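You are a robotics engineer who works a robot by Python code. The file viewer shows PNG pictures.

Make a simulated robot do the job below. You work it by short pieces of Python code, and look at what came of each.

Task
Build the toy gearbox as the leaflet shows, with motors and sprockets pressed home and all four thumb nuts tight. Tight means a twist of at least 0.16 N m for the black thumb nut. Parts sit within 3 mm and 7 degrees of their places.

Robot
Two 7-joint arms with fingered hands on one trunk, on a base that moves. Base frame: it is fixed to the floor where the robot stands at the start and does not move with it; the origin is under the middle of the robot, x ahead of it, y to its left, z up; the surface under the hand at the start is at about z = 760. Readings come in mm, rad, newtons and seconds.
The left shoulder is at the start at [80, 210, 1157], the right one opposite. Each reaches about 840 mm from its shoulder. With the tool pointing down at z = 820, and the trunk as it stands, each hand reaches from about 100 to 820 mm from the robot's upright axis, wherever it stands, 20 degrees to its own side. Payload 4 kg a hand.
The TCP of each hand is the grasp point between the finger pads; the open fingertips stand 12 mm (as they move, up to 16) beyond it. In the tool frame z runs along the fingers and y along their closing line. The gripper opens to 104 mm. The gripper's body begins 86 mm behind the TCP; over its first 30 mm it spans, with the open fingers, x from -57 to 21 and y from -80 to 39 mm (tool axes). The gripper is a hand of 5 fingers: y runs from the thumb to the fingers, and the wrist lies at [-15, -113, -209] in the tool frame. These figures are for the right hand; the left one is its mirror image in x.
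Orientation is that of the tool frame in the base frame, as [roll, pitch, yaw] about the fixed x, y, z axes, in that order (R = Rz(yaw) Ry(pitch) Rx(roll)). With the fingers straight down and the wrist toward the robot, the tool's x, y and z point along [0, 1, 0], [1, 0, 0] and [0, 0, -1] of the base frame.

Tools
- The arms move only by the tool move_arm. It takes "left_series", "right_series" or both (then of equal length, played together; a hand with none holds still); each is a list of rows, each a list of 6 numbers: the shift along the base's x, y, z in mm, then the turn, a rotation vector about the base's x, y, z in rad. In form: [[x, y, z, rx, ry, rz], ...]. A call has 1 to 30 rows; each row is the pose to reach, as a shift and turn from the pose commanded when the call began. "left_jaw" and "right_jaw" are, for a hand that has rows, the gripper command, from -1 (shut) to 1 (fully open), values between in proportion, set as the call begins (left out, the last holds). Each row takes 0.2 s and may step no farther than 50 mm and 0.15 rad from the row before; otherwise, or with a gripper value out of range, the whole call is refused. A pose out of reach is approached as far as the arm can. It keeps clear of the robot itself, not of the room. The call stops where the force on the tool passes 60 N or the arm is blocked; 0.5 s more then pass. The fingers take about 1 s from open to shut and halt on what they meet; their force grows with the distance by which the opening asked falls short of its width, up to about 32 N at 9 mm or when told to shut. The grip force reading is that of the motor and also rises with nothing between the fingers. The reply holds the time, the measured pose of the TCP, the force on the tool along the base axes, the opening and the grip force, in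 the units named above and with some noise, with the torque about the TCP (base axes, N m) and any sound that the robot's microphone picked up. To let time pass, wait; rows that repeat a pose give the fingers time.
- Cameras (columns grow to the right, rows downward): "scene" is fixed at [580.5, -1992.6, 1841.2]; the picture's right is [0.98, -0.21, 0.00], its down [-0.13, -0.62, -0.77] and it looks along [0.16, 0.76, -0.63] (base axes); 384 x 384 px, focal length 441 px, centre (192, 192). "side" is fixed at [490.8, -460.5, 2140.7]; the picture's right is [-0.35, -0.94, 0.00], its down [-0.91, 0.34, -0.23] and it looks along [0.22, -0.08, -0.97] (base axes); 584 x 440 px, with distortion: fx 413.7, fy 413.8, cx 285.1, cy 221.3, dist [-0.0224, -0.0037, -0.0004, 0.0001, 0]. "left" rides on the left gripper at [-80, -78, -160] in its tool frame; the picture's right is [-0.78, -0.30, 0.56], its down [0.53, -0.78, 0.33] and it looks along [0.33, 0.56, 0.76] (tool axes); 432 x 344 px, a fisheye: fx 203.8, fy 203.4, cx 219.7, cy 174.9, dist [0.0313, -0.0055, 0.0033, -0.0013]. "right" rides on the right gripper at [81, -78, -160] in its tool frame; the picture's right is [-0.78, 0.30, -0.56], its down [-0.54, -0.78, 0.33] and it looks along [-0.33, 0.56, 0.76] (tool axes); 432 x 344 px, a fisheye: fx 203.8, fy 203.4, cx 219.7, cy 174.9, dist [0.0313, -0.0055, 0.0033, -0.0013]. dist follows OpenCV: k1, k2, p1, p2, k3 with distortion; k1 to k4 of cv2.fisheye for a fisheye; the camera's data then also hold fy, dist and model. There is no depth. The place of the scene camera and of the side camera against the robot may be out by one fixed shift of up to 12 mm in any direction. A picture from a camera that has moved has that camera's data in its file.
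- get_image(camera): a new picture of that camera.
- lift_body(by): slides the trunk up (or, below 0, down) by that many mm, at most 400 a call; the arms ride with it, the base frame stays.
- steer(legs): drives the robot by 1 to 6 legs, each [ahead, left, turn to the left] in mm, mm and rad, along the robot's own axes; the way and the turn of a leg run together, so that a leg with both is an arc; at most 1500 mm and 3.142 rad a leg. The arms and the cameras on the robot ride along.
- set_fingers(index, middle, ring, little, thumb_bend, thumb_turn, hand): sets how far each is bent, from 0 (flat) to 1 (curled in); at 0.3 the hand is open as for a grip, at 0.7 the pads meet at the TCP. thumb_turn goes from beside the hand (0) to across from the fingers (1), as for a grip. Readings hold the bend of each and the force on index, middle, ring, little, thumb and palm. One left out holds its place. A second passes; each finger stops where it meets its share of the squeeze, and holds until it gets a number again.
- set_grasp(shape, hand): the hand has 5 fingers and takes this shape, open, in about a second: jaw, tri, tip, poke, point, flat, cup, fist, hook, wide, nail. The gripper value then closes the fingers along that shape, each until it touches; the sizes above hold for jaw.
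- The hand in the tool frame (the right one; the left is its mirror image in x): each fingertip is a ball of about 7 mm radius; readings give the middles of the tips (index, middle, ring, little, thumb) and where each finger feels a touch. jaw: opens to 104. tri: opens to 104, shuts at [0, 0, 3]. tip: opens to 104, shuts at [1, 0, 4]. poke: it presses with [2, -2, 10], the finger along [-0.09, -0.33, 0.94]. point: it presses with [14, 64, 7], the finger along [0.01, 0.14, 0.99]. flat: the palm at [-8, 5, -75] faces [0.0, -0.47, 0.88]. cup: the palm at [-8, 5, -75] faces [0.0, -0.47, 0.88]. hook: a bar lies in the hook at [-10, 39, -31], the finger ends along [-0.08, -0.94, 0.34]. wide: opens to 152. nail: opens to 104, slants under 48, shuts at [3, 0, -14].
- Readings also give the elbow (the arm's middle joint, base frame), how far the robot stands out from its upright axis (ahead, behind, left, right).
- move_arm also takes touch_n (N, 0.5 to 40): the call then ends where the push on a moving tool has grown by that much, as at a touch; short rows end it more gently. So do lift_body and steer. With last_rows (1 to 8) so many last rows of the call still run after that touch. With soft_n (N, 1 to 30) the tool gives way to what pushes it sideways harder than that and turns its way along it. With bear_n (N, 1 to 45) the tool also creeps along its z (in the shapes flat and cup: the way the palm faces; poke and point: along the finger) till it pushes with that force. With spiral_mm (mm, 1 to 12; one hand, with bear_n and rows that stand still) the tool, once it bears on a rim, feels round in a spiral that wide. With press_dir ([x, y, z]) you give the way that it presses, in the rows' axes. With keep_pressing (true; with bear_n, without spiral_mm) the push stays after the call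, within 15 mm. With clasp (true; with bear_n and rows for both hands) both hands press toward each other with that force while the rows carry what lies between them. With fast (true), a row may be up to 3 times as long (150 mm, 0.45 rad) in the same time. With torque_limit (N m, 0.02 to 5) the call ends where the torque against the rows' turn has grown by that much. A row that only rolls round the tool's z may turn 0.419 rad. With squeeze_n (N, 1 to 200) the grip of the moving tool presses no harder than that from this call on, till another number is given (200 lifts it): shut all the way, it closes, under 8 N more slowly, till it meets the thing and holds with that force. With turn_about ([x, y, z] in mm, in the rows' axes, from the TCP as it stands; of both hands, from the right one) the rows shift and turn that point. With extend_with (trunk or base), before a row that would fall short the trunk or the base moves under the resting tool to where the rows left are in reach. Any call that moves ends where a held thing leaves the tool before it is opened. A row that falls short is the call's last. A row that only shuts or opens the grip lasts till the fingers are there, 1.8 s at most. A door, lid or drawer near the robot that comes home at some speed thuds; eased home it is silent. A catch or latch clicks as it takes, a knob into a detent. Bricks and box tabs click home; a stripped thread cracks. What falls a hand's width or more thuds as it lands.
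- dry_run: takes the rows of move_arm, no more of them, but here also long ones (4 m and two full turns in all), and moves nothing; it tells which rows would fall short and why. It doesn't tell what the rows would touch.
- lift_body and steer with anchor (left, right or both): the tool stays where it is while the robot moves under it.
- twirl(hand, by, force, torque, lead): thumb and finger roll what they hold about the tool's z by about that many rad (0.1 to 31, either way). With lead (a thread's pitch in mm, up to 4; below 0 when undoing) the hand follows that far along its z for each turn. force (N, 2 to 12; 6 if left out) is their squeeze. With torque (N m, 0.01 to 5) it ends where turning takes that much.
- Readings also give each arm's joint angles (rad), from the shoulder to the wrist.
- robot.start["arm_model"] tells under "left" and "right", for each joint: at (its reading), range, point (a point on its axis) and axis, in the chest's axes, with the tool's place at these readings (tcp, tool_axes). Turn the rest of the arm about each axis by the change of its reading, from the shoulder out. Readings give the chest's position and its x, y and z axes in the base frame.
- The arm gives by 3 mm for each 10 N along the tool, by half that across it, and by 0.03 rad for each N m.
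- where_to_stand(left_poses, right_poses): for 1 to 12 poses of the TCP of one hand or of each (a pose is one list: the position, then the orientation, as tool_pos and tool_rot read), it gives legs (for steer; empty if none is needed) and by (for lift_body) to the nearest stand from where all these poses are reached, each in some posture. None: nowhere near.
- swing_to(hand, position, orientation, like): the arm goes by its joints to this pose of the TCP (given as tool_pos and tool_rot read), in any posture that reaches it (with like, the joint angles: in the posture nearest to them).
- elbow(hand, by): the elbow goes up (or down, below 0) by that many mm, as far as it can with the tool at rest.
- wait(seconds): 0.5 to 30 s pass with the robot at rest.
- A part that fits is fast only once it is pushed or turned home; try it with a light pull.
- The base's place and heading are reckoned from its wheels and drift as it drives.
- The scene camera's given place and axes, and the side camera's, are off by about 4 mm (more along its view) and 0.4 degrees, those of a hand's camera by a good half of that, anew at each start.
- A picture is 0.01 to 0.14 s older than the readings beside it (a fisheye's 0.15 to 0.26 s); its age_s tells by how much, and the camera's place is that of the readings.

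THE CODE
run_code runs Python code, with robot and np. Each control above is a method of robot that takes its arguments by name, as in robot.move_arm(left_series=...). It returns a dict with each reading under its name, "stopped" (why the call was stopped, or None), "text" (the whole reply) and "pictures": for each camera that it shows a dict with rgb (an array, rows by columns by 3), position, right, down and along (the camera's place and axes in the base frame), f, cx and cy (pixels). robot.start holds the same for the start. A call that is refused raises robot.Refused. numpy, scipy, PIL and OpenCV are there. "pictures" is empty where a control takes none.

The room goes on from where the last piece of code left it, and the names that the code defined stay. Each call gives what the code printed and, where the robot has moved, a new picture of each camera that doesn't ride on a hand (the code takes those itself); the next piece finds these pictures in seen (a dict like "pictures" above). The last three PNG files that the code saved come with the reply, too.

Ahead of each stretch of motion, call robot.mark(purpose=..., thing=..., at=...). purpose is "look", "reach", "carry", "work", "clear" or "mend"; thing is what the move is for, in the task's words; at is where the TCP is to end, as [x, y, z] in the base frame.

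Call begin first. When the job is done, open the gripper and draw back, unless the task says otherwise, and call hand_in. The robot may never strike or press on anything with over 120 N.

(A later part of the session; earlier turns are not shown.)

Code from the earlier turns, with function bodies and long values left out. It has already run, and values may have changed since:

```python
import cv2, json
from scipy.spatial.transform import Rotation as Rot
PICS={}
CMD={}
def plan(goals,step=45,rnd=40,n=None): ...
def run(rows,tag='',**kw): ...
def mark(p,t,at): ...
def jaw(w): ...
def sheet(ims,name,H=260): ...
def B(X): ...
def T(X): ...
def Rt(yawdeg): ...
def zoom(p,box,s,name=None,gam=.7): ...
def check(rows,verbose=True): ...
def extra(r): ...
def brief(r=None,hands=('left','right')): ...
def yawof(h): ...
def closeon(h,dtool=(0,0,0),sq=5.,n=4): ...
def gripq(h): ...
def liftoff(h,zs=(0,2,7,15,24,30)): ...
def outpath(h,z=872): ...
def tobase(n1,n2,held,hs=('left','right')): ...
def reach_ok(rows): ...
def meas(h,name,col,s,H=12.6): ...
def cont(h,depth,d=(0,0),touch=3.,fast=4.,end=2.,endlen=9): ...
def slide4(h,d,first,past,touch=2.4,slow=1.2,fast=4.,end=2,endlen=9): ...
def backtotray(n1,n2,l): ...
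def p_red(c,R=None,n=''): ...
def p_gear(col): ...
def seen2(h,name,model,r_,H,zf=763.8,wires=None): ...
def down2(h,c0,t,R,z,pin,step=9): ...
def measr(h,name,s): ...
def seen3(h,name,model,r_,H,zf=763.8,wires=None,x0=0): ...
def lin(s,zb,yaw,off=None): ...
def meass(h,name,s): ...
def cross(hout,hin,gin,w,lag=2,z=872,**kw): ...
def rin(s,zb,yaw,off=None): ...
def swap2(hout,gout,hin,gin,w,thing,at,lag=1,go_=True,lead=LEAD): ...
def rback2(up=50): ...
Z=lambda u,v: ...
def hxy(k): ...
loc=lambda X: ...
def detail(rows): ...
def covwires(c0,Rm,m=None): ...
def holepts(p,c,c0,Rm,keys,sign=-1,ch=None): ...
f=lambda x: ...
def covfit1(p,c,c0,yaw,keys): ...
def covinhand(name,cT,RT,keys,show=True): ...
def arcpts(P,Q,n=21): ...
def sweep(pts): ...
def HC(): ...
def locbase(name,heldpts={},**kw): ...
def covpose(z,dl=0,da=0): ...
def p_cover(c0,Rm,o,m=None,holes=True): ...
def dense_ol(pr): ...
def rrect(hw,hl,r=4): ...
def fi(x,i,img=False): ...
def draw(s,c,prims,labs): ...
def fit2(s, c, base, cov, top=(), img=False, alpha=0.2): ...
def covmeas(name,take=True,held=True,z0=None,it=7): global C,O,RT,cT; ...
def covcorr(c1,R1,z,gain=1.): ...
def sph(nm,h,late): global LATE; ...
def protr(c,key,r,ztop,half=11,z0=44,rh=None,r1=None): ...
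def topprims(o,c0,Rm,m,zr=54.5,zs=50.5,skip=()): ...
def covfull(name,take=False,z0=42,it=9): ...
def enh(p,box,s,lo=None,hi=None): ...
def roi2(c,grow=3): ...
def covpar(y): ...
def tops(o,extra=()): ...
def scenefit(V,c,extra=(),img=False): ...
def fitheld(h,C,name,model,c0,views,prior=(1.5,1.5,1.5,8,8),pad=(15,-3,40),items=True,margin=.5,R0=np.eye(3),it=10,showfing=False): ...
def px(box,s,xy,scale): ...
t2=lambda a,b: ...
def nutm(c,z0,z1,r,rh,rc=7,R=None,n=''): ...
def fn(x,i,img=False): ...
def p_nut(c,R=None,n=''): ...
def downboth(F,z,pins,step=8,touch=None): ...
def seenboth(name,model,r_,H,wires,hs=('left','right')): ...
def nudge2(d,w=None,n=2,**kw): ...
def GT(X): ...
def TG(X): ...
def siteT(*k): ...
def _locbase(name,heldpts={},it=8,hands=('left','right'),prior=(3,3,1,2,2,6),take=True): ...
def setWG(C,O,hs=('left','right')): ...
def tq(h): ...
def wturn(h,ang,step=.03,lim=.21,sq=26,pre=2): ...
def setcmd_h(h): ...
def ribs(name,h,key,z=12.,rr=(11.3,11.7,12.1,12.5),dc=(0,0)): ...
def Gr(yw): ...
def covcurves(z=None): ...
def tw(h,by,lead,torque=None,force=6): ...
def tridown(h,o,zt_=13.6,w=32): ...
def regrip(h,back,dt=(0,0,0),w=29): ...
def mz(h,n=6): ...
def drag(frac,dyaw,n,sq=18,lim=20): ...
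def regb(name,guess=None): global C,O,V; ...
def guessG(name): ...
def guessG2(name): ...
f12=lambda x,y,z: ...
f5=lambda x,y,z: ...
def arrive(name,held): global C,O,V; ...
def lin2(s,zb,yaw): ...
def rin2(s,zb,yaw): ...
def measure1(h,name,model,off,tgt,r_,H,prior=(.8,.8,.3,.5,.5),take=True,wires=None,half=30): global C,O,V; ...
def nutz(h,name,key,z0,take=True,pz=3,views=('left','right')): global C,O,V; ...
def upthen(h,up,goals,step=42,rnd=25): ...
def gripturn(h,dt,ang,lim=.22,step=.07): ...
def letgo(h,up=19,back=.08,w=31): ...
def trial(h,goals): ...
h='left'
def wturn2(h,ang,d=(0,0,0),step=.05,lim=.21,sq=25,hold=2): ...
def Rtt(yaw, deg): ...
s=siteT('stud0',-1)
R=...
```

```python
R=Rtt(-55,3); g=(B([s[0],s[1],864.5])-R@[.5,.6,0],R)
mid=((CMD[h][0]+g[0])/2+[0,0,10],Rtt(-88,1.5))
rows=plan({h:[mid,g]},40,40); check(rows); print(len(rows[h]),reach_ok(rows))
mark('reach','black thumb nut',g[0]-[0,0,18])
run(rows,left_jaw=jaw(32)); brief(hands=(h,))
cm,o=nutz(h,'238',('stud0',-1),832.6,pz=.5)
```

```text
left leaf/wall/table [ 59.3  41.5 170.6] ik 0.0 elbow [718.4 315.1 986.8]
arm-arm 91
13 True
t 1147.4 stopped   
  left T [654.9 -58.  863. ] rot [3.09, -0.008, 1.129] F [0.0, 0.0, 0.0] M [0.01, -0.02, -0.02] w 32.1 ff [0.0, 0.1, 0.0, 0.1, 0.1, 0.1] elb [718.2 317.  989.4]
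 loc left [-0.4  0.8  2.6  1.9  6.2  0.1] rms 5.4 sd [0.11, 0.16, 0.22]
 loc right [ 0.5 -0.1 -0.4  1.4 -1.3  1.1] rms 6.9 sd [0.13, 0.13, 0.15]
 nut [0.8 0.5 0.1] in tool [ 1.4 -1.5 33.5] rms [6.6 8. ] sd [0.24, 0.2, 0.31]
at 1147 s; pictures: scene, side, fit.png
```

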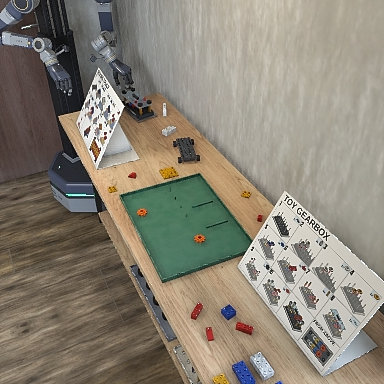

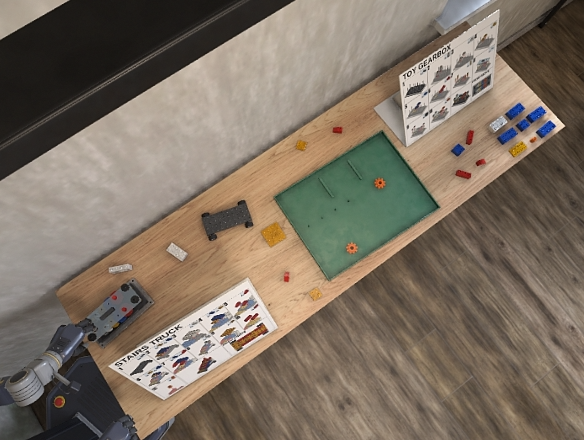

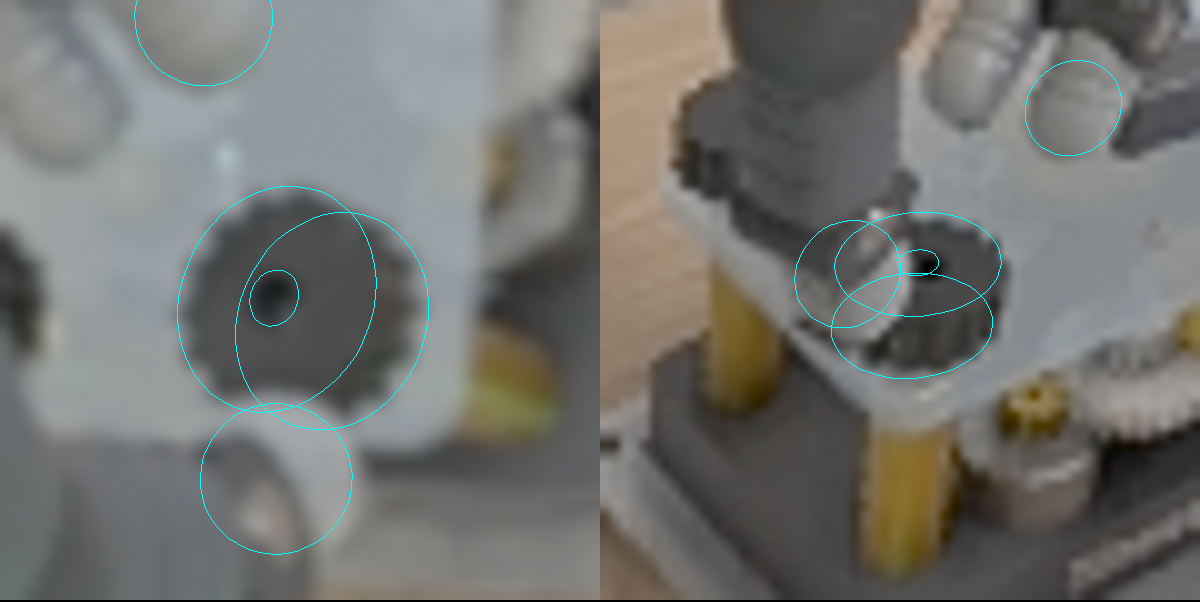

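```python
tridown(h,o+[0,.5,0],zt_=15.2,w=32)
cm,o=nutz(h,'239',('stud0',-1),832.6,pz=.5)
```

```text
[ -0.2   1.1 -18.4]
t 1149.1 stopped   
  left T [655.6 -57.5 846.1] rot [3.091, -0.007, 1.129] F [-0.1, 0.3, 0.0] M [0.02, 0.03, 0.02] w 32.1 ff [0.0, 0.0, 0.0, 0.1, 0.0, 0.0] elb [717.  326.4 987.5]
[[-9.2, 23.2, 4.2], [8.9, 23.1, 4.2], [-0.1, -24.3, 2.7]] None
 loc left [-0.3 -0.4  0.9  1.6 -0.5 -2.7] rms 5.7 sd [0.12, 0.15, 0.2]
 loc right [ 0.7 -0.3 -0.5 -1.6 -0.1 -2.2] rms 6.8 sd [0.14, 0.11, 0.12]
 nut [ 1.3 -0.1  0.6] in tool [-0.1  0.3 14.4] rms [6.2 6.4] sd [0.23, 0.16, 0.32]
at 1149 s; pictures: scene, side, fit.png
```

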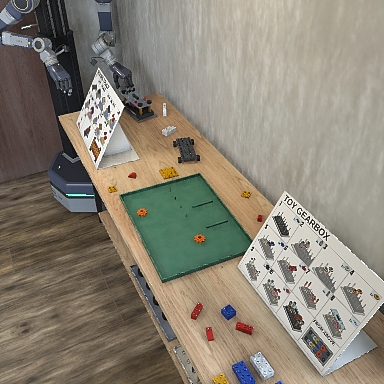

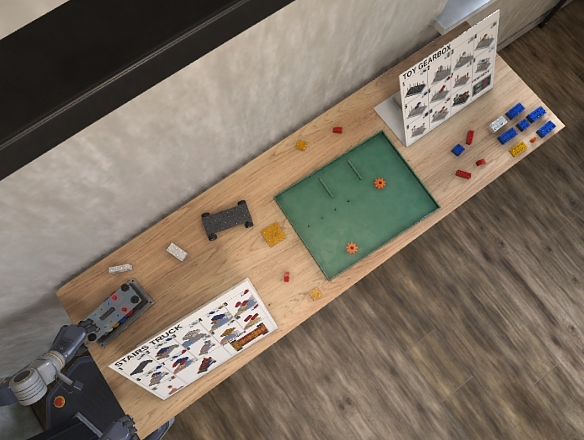

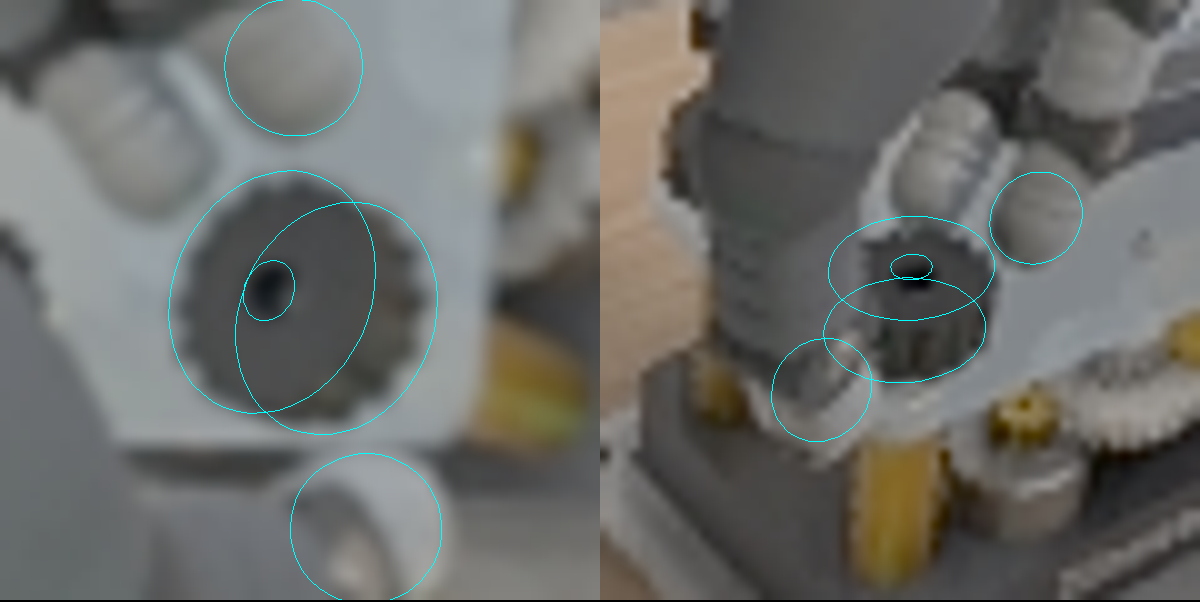

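```python
mark('work','black thumb nut',CMD[h][0])
closeon(h,(0,0,.4),sq=22,n=4); tq(h)
cm,o=nutz(h,'240',('stud0',-1),832.6,pz=.5)
```

```text
t 1151.5 stopped   
  left T [655.1 -56.9 845.9] rot [3.09, -0.007, 1.132] F [0.0, 1.9, 1.9] M [0.0, -0.03, 0.09] w 14.0 ff [12.8, 10.6, 0.0, 0.0, 22.6, 0.1] elb [717.  326.4 987.5]
  F tool [ 0.9  0.1 -1.1] M tool [-0.027, 0.017, -0.089] ff [12.8, 10.6, 0.0, 0.0, 22.6, 0.1] 
  tips [[-9.6, 15.3, 3.6], [8.4, 13.9, 2.8], [-0.2, -15.8, 3.6]] 
  touch [[-8.3, 11.0, 3.9], [4.7, 10.4, 2.5], [-0.8, -11.1, 2.4]]
 loc left [-0.6  0.7  2.4  4.5  6.2 -2.5] rms 6.0 sd [0.1, 0.16, 0.2]
 loc right [ 0.7  0.1 -0.  -1.5 -0.2 -2.4] rms 7.0 sd [0.12, 0.14, 0.14]
 nut [1.2 0.2 1.1] in tool [-0.3  1.9 14.5] rms [5.8 6.6] sd [0.28, 0.25, 0.4]
at 1152 s; pictures: scene, side, fit.png
```

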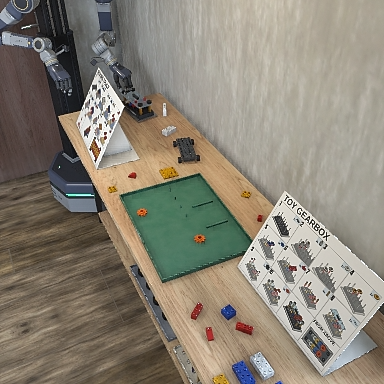

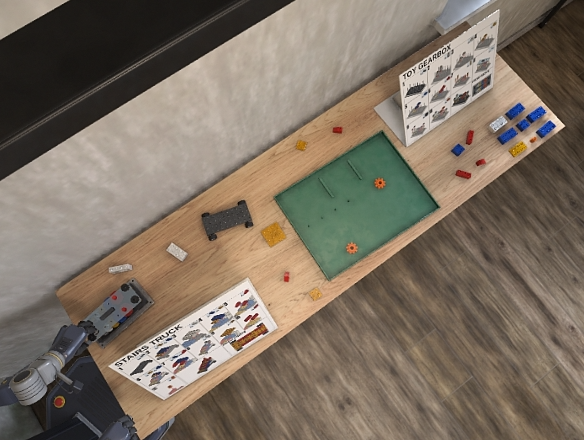

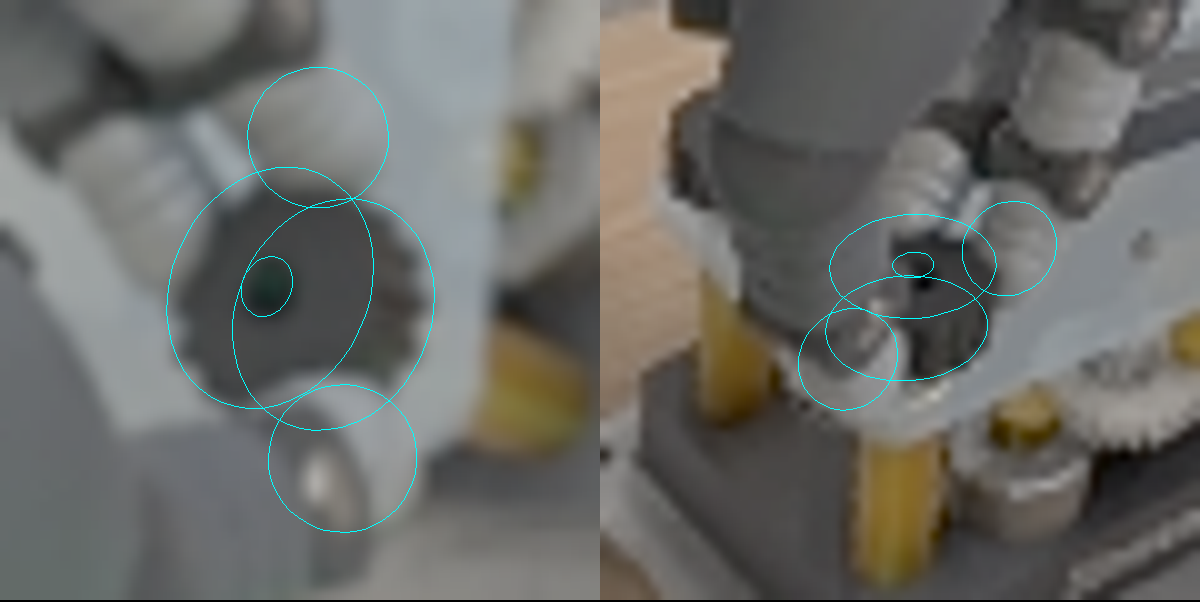

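```python
r=wturn2(h,.35,d=(0,.3,-.5),lim=.16,sq=24,hold=0)
```

```text
t 1153.3 stopped   
  left T [655.2 -56.6 845.7] rot [3.089, -0.006, 0.791] F [0.5, 4.0, 3.2] M [0.0, 0.03, 0.18] w 13.7 ff [12.2, 13.6, 0.1, 0.0, 24.9, 0.1] elb [702.6 358.5 992.6]
['stops so far: 1']
  F tool [ 3.2 -2.3 -3.3] M tool [0.022, -0.012, -0.181] ff [12.2, 13.6, 0.1, 0.0, 24.9, 0.1] 
  tips [[-10.7, 15.5, 4.3], [10.2, 14.4, 2.5], [-3.6, -15.7, 2.8]] 
  touch [[-6.8, 11.2, 4.5], [7.7, 10.6, 3.0], [-1.3, -9.0, 2.2]]
  turned deg 20.2 yaw -75
at 1153 s; pictures: scene, side
```

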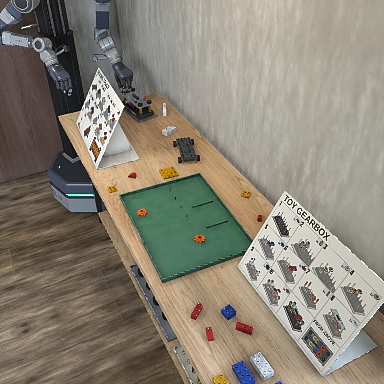

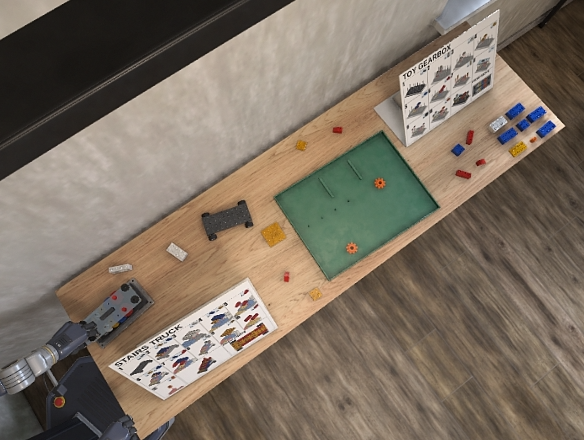

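```python
r=wturn2(h,.3,d=(.1,1.2,.2),lim=.09,sq=25,hold=0)
```

```text
t 1154.8 stopped   
  left T [655.6 -56.8 845.9] rot [3.087, -0.008, 0.489] F [2.4, 0.0, 0.7] M [-0.04, 0.01, 0.18] w 13.8 ff [14.3, 18.2, 0.1, 0.0, 25.3, 0.0] elb [696.  366.8 996.2]
['stops so far: 1']
  F tool [ 2.1  1.2 -0.6] M tool [-0.029, -0.018, -0.181] ff [14.3, 18.2, 0.1, 0.0, 25.3, 0.0] 
  tips [[-8.9, 16.6, 5.3], [8.2, 15.7, 2.6], [-2.4, -15.3, 3.0]] 
  touch [[-7.5, 12.1, 3.3], [6.9, 11.3, 2.1], [-0.9, -10.0, 3.0]]
  turned deg 17.3 yaw -93
at 1155 s; pictures: scene, side
```

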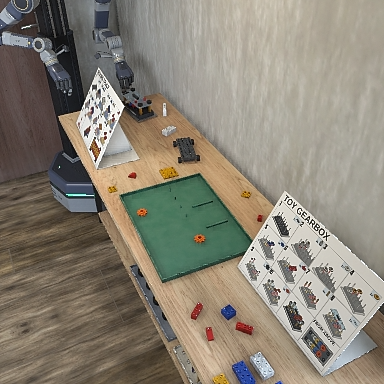

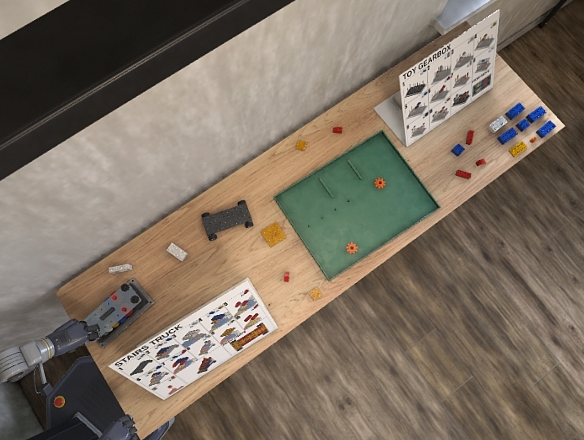

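```python
cm,o=nutz(h,'241',('stud0',-1),832.6,pz=.5)
```

```text
loc left [ 1.2  1.  -0.1  2.2  2.7 27.5] rms 4.0 sd [0.09, 0.12, 0.21]
 loc right [ 0.8  0.3 -0.5 -0.1 -1.   0.1] rms 6.6 sd [0.14, 0.13, 0.15]
 nut [ 0.4 -0.6  0.2] in tool [ 0.3  1.4 12.6] rms [6.  6.8] sd [0.26, 0.33, 0.33]
at 1155 s; pictures: fit.png
```

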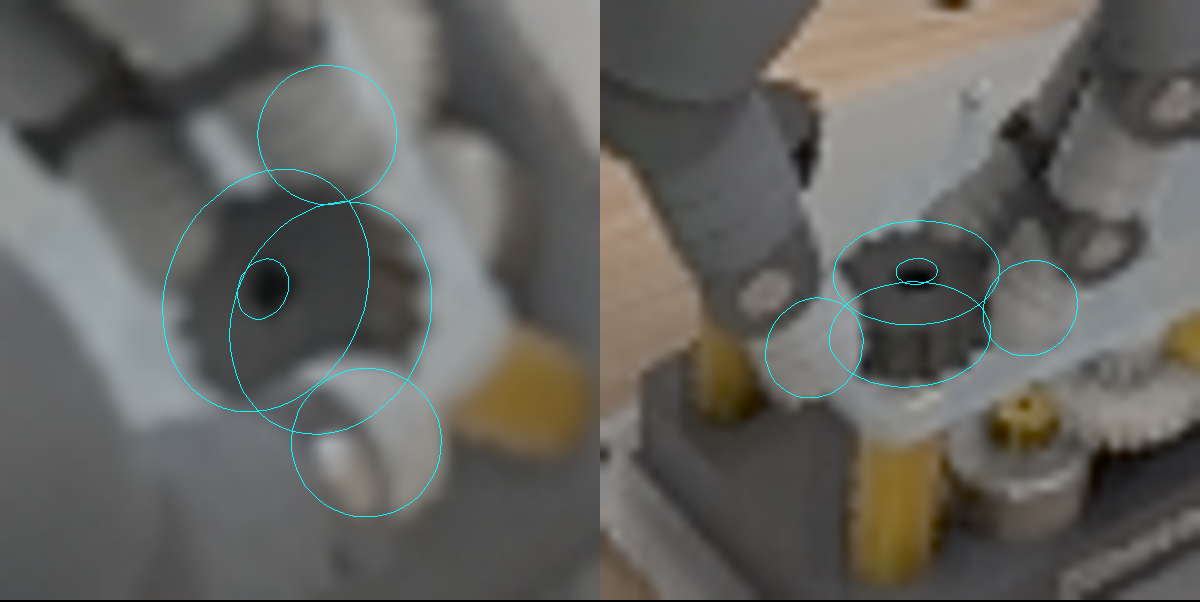

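```python
r=wturn2(h,.3,d=(.6,0,.7),lim=.08,sq=25,hold=0)
```

```text
t 1156.5 stopped   
  left T [655.3 -60.1 847.4] rot [3.078, -0.006, 0.188] F [4.1, -9.6, 2.0] M [0.0, -0.08, 0.07] w 4.2 ff [9.7, 0.0, 0.0, 0.0, 0.1, 0.1] elb [697.7 350.  993.5]
['stops so far: 1']
  F tool [ 2.2 10.3 -1.3] M tool [-0.015, 0.083, -0.065] ff [9.7, 0.0, 0.0, 0.0, 0.1, 0.1] 
  tips [[-8.9, 8.2, 3.6], [9.0, 10.1, 3.3], [8.9, 7.1, -5.5]] 
  touch [[-7.1, 4.2, 3.8], None, None]
  turned deg 17.2 yaw -110
at 1156 s; pictures: scene, side
```

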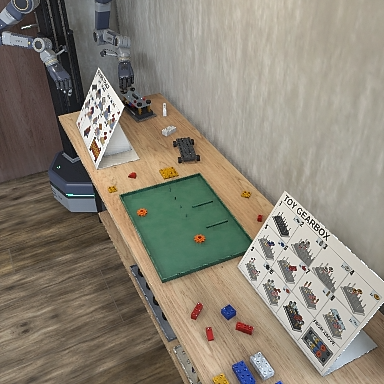

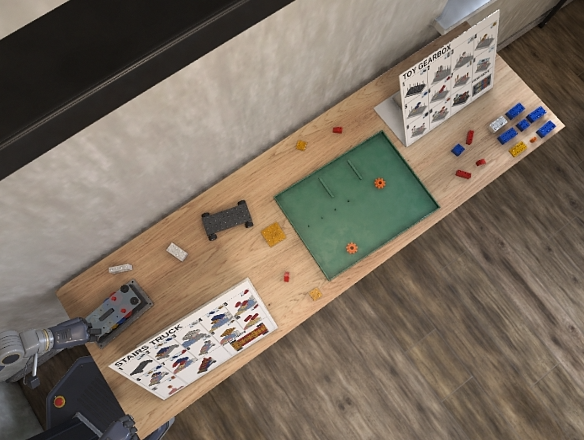

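```python
mark('mend','black thumb nut',CMD[h][0]+[0,0,18])
yw=yawof(h)
r=run({h:[[0,0,z,0,0,0] for z in(1.5,3,6,12,17,18)]},left_jaw=jaw(32),squeeze_n=4); brief(hands=(h,)); extra(r)
setcmd_h(h)
C,O,V=locbase('242',{},prior=(4,4,1,2,2,12)); setWG(C,O)
sheet([zoom(PICS['l242'],(100,60,400,344),3),zoom(PICS['r242'],(0,0,220,200),4)],'a.png',600)
```

```text
t 1158.2 stopped   
  left T [654.7 -57.1 863.1] rot [3.089, -0.003, 0.183] F [-0.5, 0.3, -0.6] M [0.0, 0.03, 0.01] w 32.6 ff [0.0, 0.0, 0.1, 0.0, 0.0, 0.1] elb [702.8 344.5 994.1]
['stops so far: 1']
 loc left [-0.2 -3.4 -0.2  5.  -6.4 20.1] rms 4.1 sd [0.12, 0.15, 0.3]
 loc right [-2.4 -1.5  2.6  6.3  2.5 26.5] rms 7.4 sd [0.13, 0.12, 0.15]
 gearbox moved [10.2 40.1  0. ] deg 5.28
at 1158 s; pictures: scene, side, a.png
```

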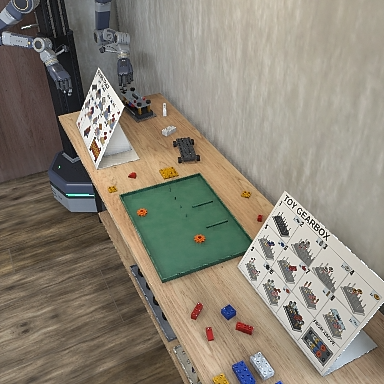

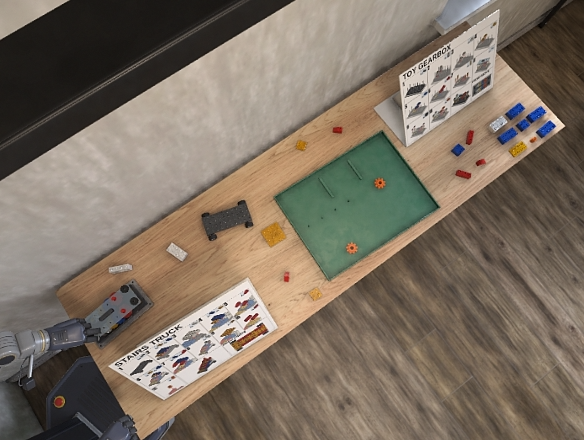

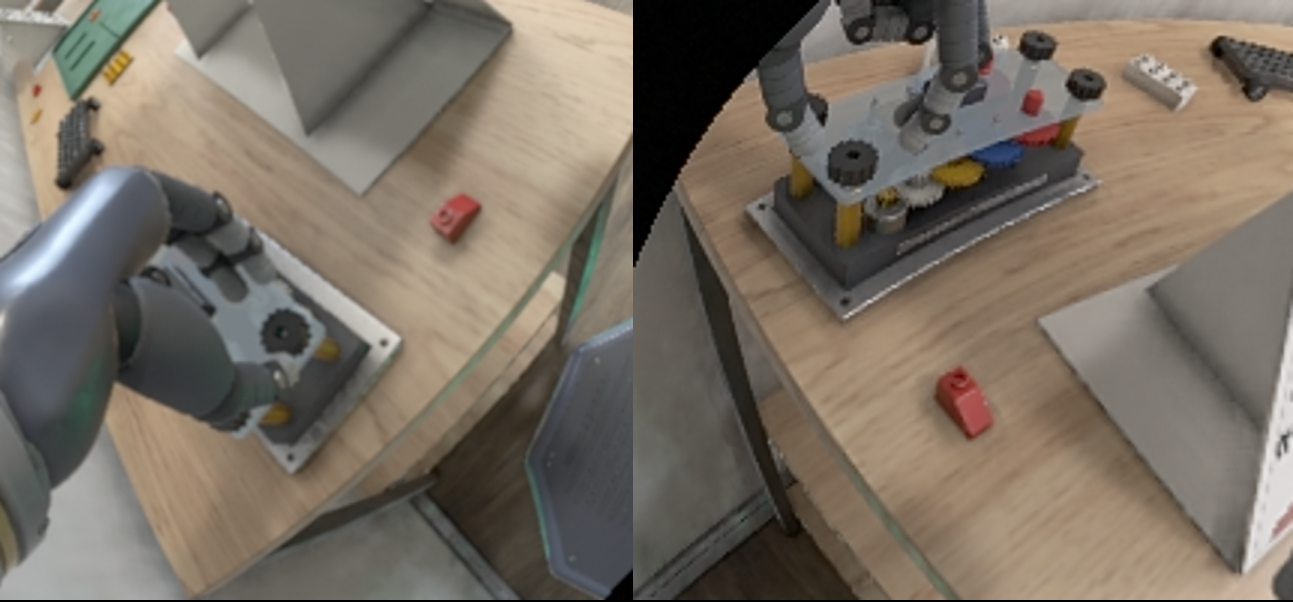

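```python
cm,o=nutz(h,'243',('stud0',-1),832.6,pz=.5)
t,R0=CMD[h]; X=t+R0@o; print(T(X),siteT('stud0',-1))
R=Rtt(-52,3); g=(X-R@[.5,.1,15.0],R); g1=(g[0]+[0,0,13],Rtt(-58,3))
rows=plan({h:[g1,g]},36,10); check(rows); print(len(rows[h]),reach_ok(rows)); print(rows[h].round(2))
```

```text
loc left [-0.4 -0.4  1.2 -0.5 -1.7 -5.1] rms 3.6 sd [0.08, 0.08, 0.13]
 loc right [ 0.  -0.   1.1  1.8  2.3  1.7] rms 7.0 sd [0.14, 0.15, 0.17]
 nut [-0.7  0.4 -0.2] in tool [ 0.6 -4.4 31.1] rms [6.6 9. ] sd [0.16, 0.2, 0.25]
[656.3 -54.8 831.8] [657.7 -54.6 788.7]
left leaf/wall/table [ 66.7 104.9 173.3] ik 0.0 elbow [720.1 317.1 988.3]
arm-arm 85
12 True
[[ -0.    0.1  -0.1  -0.    0.    0. ]
 [ -0.1   0.3  -0.4  -0.    0.    0.1]
 [ -0.2   0.6  -0.8  -0.    0.    0.2]
 [ -0.3   0.9  -1.2  -0.    0.    0.3]
 [ -0.4   1.2  -1.5  -0.    0.    0.4]
 [ -0.5   1.5  -1.9  -0.    0.    0.5]
 [ -0.6   1.9  -2.3  -0.    0.    0.6]
 [ -0.7   2.2  -2.7  -0.    0.    0.7]
 [ -0.8   2.5  -3.1  -0.    0.    0.8]
 [ -0.9   2.6  -6.7  -0.    0.    0.9]
 [ -0.9   2.6 -13.7  -0.    0.    1. ]
 [ -0.9   2.6 -16.3  -0.    0.    1. ]]
at 1158 s; pictures: scene, side, fit.png
```

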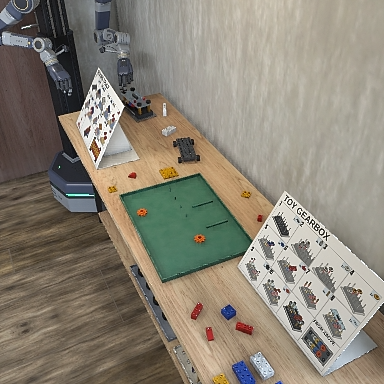

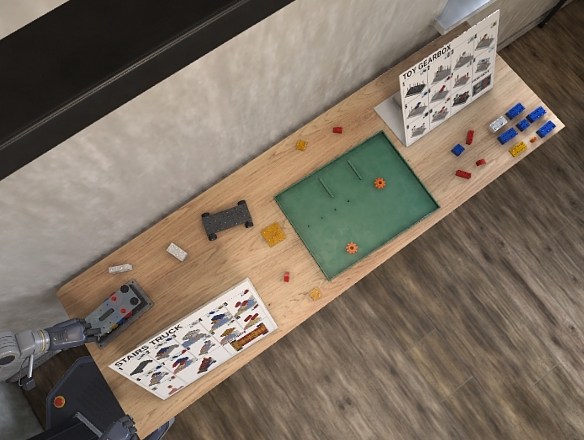

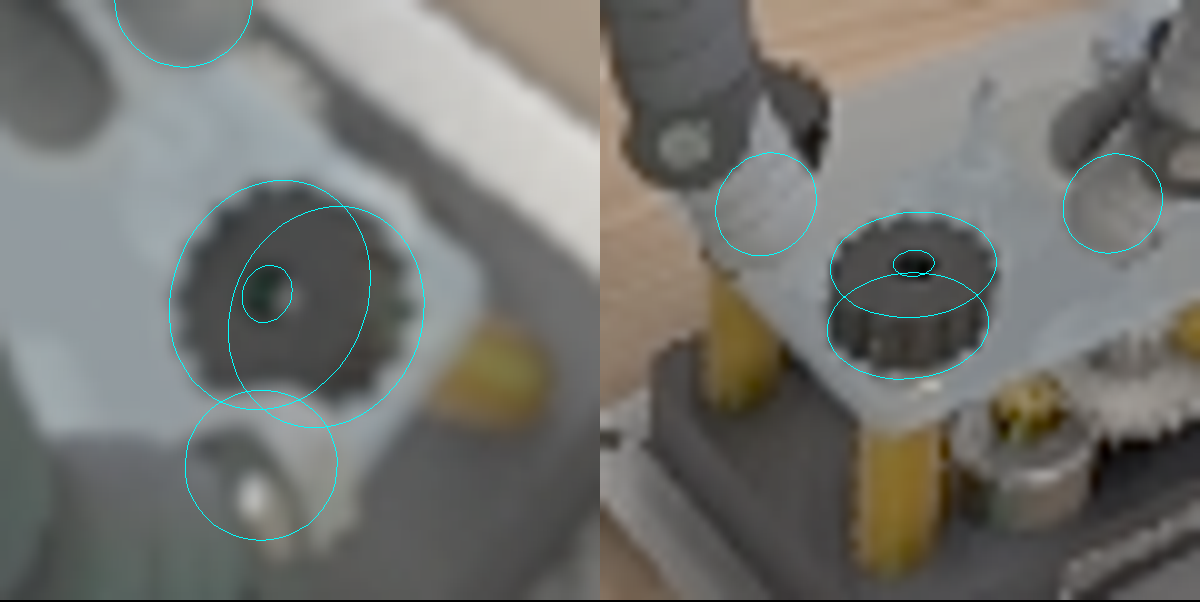

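```python
rw=rows[h].copy(); zz=np.array([0,-.3,-.7,-1.2,-2,-3,-4.5,-6.5,-9.5,-13,-16.2,-17.6]); rw[:,2]=zz
mark('mend','black thumb nut',g[0])
run({h:rw},left_jaw=jaw(32)); brief(hands=(h,))
cm,o=nutz(h,'244',('stud0',-1),832.6,pz=.5)
```

```text
t 1161.1 stopped   
  left T [657.4 -52.1 844.6] rot [3.085, -0.001, 1.195] F [-0.2, 0.0, 0.5] M [-0.01, -0.02, -0.01] w 32.2 ff [0.0, 0.0, 0.0, 0.0, 0.1, 0.0] elb [716.7 321.5 989.2]
 loc left [-1.2 -0.5  3.2  1.  10.7 -4. ] rms 5.9 sd [0.1, 0.14, 0.19]
 loc right [ 0.2 -0.   0.8  0.4  6.   0.6] rms 7.1 sd [0.14, 0.13, 0.15]
 nut [0.3 1.6 0.2] in tool [ 1.1  0.2 16. ] rms [7.  6.5] sd [0.27, 0.16, 0.34]
at 1161 s; pictures: scene, side, fit.png
```

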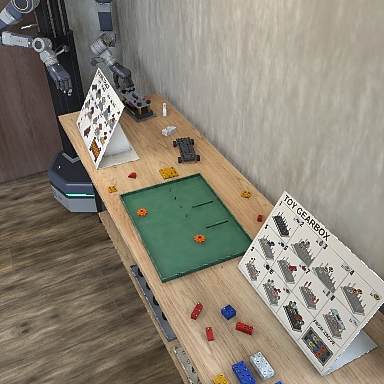

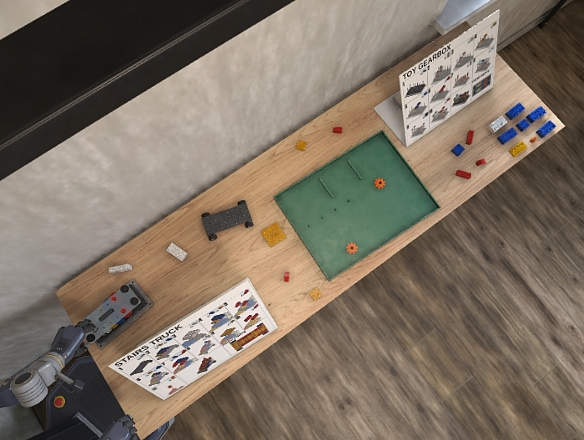

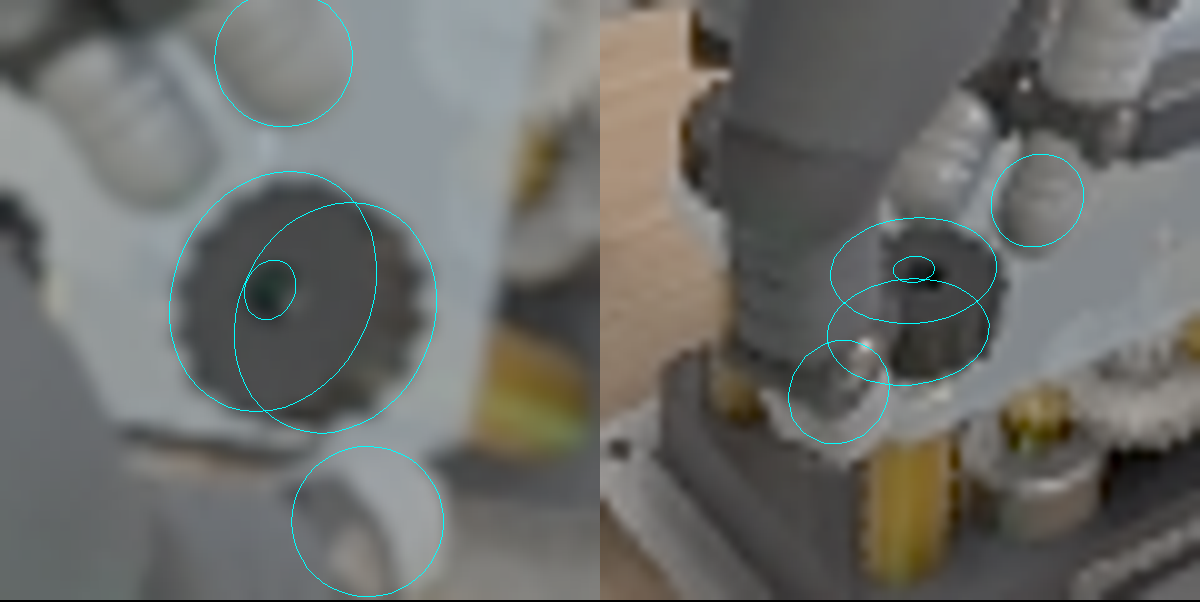

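```python
mark('work','black thumb nut',CMD[h][0])
closeon(h,(.3,0,1.3),sq=22,n=4); tq(h)
cm,o=nutz(h,'245',('stud0',-1),832.6,pz=.3)
```

```text
t 1162.4 stopped   
  left T [655.6 -52.3 843.3] rot [3.085, -0.001, 1.195] F [0.4, 0.7, -0.2] M [0.02, 0.01, -0.01] w 15.2 ff [9.4, 6.4, 0.0, 0.0, 14.5, 0.0] elb [717.5 323.3 986.2]
  F tool [-0.2 -0.2 -0.4] M tool [0.017, 0.014, 0.011] ff [9.4, 6.4, 0.0, 0.0, 14.5, 0.0] 
  tips [[-9.5, 13.6, 6.2], [9.0, 12.7, 3.6], [0.6, -16.2, 4.0]] 
  touch [[-7.7, 10.8, 5.4], [5.2, 8.8, 3.0], [-1.6, -12.7, 3.3]]
 loc left [ 0.8 -1.1  3.   2.1 12.4 -2.8] rms 5.9 sd [0.1, 0.14, 0.19]
 loc right [-0.1  0.1  0.3  2.6 -1.6  0.2] rms 7.1 sd [0.14, 0.14, 0.17]
 nut [0.9 0.8 0.5] in tool [ 0.5  0.5 14.5] rms [6.7 7. ] sd [0.26, 0.28, 0.27]
at 1162 s; pictures: scene, side, fit.png
```

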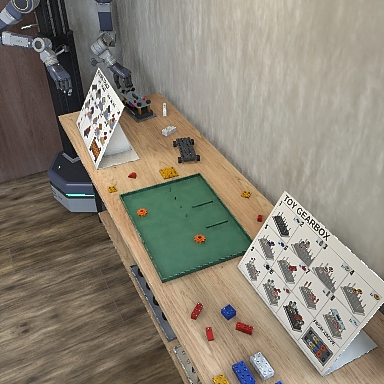

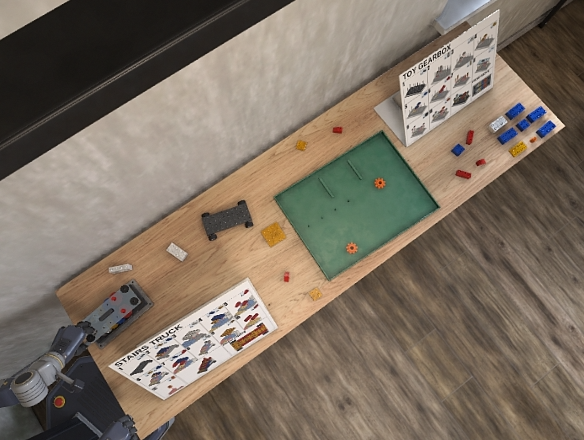

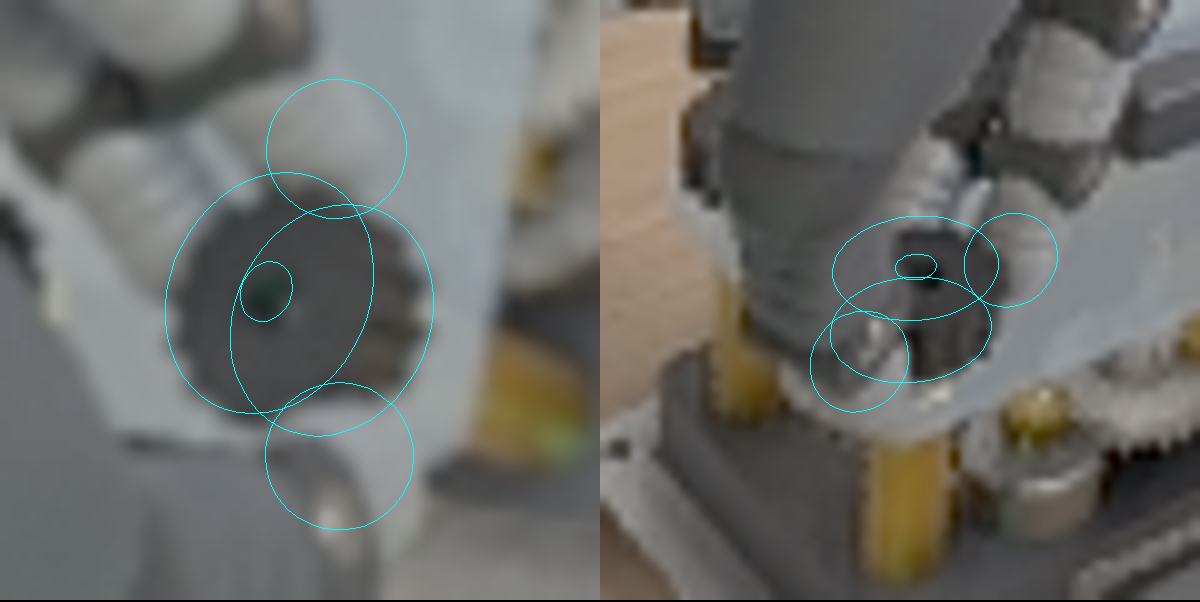

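```python
r=wturn2(h,.4,d=(0,.2,0),lim=.21,sq=24,hold=0)
```

```text
t 1165.4 stopped stopped in row 8 (left hand): the torque grew by the amount asked; the  
  left T [659.4 -52.8 844.6] rot [3.089, -0.003, 0.818] F [1.6, 2.4, -0.9] M [0.0, 0.04, 0.17] w 12.0 ff [14.4, 16.2, 0.0, 0.0, 24.8, 0.0] elb [702.5 361.4 996.2]
['stops so far: 1', 'stopped in row 8 (left hand): the torque grew by the amount asked; the commanded pose is now the measured one']
  F tool [ 2.8 -0.5  0.9] M tool [0.03, -0.018, -0.171] ff [14.4, 16.2, 0.0, 0.0, 24.8, 0.0] 
  tips [[-9.7, 15.1, 5.0], [9.2, 11.5, 2.3], [-2.6, -15.8, 3.1]] 
  touch [[-7.7, 11.3, 4.1], [6.0, 9.0, 3.3], [-2.0, -11.8, 3.2]]
  turned deg 21.7 yaw -74
at 1165 s; pictures: scene, side
```

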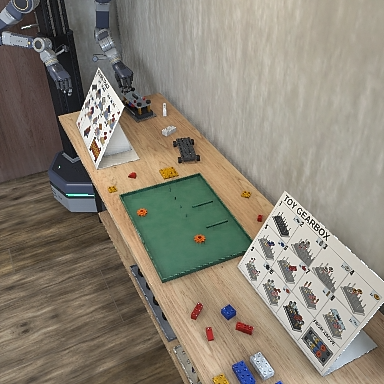

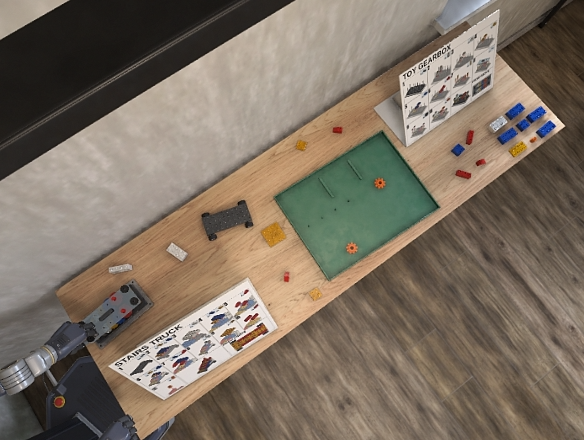

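```python
r=wturn2(h,.15,d=(0,0,0),lim=.1,sq=24,hold=0)
```

```text
t 1166.5 stopped   
  left T [659.7 -57.7 844.5] rot [3.086, -0.007, 0.665] F [8.0, -7.5, 0.0] M [0.07, -0.01, -0.03] w 6.8 ff [10.2, 0.0, 0.1, 0.0, 0.0, 0.0] elb [702.  364.9 994.2]
['stops so far: 1']
  F tool [ 1.7 10.8  0.6] M tool [0.049, 0.049, 0.033] ff [10.2, 0.0, 0.1, 0.0, 0.0, 0.0] 
  tips [[-7.7, 10.4, 4.4], [10.6, 8.5, 1.7], [9.4, 3.3, -5.4]] 
  touch [[-6.3, 6.0, 4.9], None, None]
  turned deg 8.8 yaw -82
at 1167 s; pictures: scene, side
```

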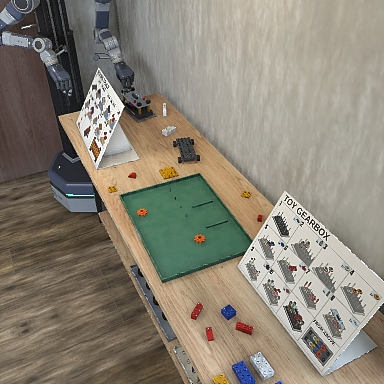

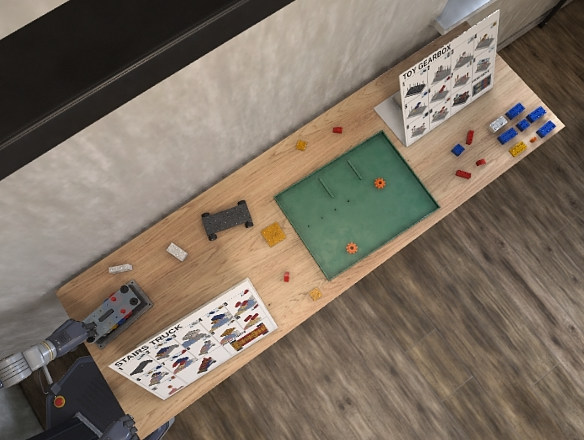

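```python
mark('clear','black thumb nut',CMD[h][0]+[0,0,40])
r=run({h:[[0,0,z,0,0,0] for z in(1.5,3,7,16,30,40,42)]},left_jaw=jaw(40),squeeze_n=4); brief(hands=(h,)); extra(r)
setcmd_h(h)
C,O,V=locbase('246',{},prior=(4,4,1,2,2,12)); setWG(C,O)
sheet([zoom(PICS['l246'],(100,60,400,344),3),zoom(PICS['r246'],(0,0,220,200),4)],'a.png',600)
```

```text
t 1168.4 stopped   
  left T [658.3 -54.2 887.5] rot [3.093, -0.004, 0.665] F [-0.4, -0.3, 0.0] M [-0.01, -0.03, 0.0] w 41.0 ff [0.1, 0.0, 0.0, 0.0, 0.0, 0.0] elb [703.9 354.3 995.4]
['stops so far: 1']
 loc left [ 0.6 -1.8  0.3 -1.5  5.3 -6. ] rms 4.6 sd [0.09, 0.13, 0.22]
 loc right [-0.4 -0.5  1.8  3.5  2.8 -0.3] rms 7.4 sd [0.12, 0.12, 0.15]
 gearbox moved [10.1 41.2 -0. ] deg 5.46
at 1168 s; pictures: scene, side, a.png
```

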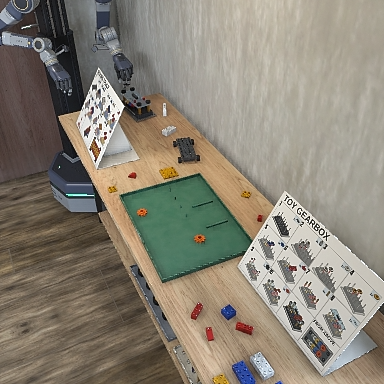

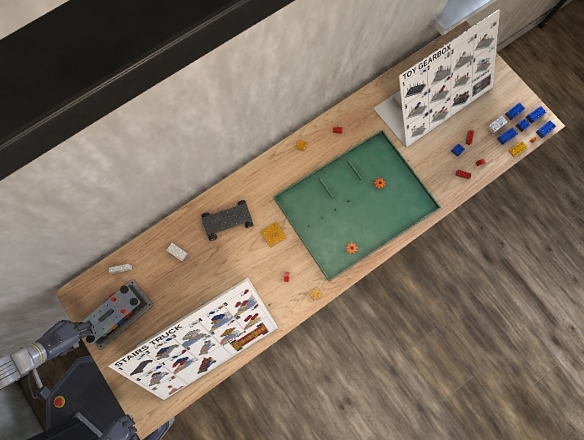

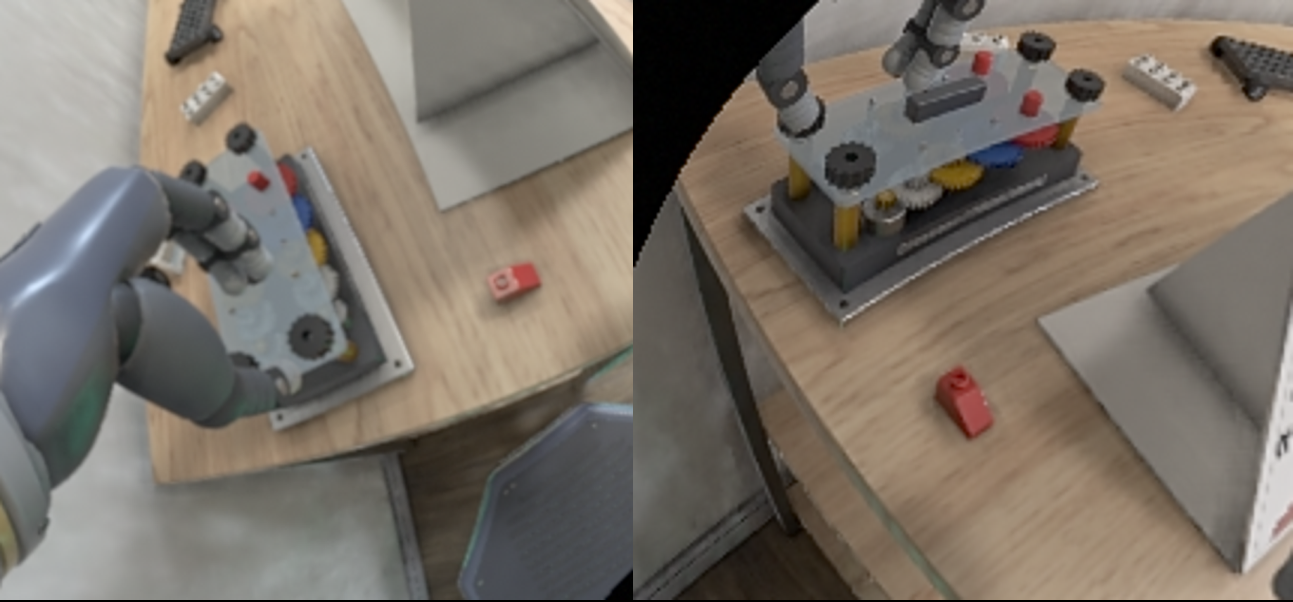

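```python
res=[]
for k,p in PICS.items():
    if not isinstance(p,dict) or 'rgb' not in p: continue
    im=np.asarray(p['rgb']).astype(np.float32)
    if im.shape[0]!=344: continue
    hsv=cv2.cvtColor(np.clip(im,0,255).astype(np.uint8),cv2.COLOR_RGB2HSV)
    m=((hsv[...,0]>=7)&(hsv[...,0]<=15)&(hsv[...,1]>135)&(hsv[...,2]>110)).astype(np.uint8)
    n,lab,stt,cen=cv2.connectedComponentsWithStats(m)
    for i in range(1,n):
        if stt[i,4]>250: res.append((stt[i,4],k,cen[i].round().astype(int).tolist(),stt[i,2],stt[i,3]))
res.sort(reverse=True); print(res[:40])
ims=[]
for a,k,c,w,hh in res[:24]:
    im=zoom(PICS[k],(c[0]-30,c[1]-30,c[0]+30,c[1]+30),6,gam=.9).copy(); cv2.putText(im,k,(5,25),0,.9,(255,255,255),2); ims.append(im)
sheet(ims,'a.png',260)
```

```text
[(np.int32(1333), 'l90', [268, 271], np.int32(47), np.int32(49)), (np.int32(1314), 'l89b', [268, 271], np.int32(47), np.int32(48)), (np.int32(1288), 'r84', [130, 194], np.int32(48), np.int32(48)), (np.int32(1284), 'r82b', [128, 192], np.int32(49), np.int32(49)), (np.int32(1277), 'r86', [132, 196], np.int32(49), np.int32(49)), (np.int32(1276), 'r87', [133, 195], np.int32(49), np.int32(49)), (np.int32(1268), 'r83', [129, 193], np.int32(49), np.int32(49)), (np.int32(1265), 'r85', [134, 197], np.int32(48), np.int32(49)), (np.int32(1138), 'r215', [58, 210], np.int32(45), np.int32(49)), (np.int32(1089), 'l89', [274, 269], np.int32(42), np.int32(44)), (np.int32(1071), 'l123', [369, 317], np.int32(44), np.int32(42)), (np.int32(1053), 'r5', [70, 245], np.int32(43), np.int32(45)), (np.int32(1050), 'r82', [124, 200], np.int32(43), np.int32(44)), (np.int32(1050), 'r4', [70, 246], np.int32(44), np.int32(46)), (np.int32(1043), 'l91', [278, 269], np.int32(41), np.int32(43)), (np.int32(1028), 'l92', [278, 269], np.int32(41),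 np.int32(43)), (np.int32(1014), 'r133', [56, 312], np.int32(43), np.int32(43)), (np.int32(984), 'r106', [70, 114], np.int32(44), np.int32(39)), (np.int32(974), 'r105', [67, 114], np.int32(44), np.int32(38)), (np.int32(970), 'r101b', [65, 112], np.int32(44), np.int32(38)), (np.int32(965), 'r107', [69, 114], np.int32(44), np.int32(39)), (np.int32(954), 'r88', [127, 203], np.int32(41), np.int32(42)), (np.int32(951), 'r104', [67, 114], np.int32(44), np.int32(38)), (np.int32(946), 'r102', [66, 113], np.int32(44), np.int32(39)), (np.int32(940), 'r103', [67, 114], np.int32(44), np.int32(38)), (np.int32(919), 'r146', [101, 327], np.int32(44), np.int32(36)), (np.int32(887), 'l122', [366, 313], np.int32(39), np.int32(39)), (np.int32(868), 'r214', [60, 216], np.int32(40), np.int32(42)), (np.int32(865), 'r147', [102, 328], np.int32(44), np.int32(34)), (np.int32(834), 'r216', [63, 216], np.int32(39), np.int32(41)), (np.int32(830), 'r101', [69, 124], np.int32(40), np.int32(36)), (np.int32(830), 'l124', [367, 307], np.int32(38), np.int32(38)), (np.int32(801), 'r132', [55, 303], np.int32(38), np.int32(39)), (np.int32(781), 'r108', [70, 133], np.int32(39), np.int32(36)), (np.int32(770), 'r134', [60, 303], np.int32(38), np.int32(39)), (np.int32(729), 'r145', [104, 325], np.int32(39), np.int32(36)), (np.int32(729), 'l137', [315, 328], np.int32(37), np.int32(32)), (np.int32(714), 'r148', [102, 319], np.int32(38), np.int32(36)), (np.int32(670), 'l110', [196, 285], np.int32(31), np.int32(34)), (np.int32(631), 'l109', [216, 283], np.int32(30), np.int32(35))]
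at 1168 s; pictures: a.png
```

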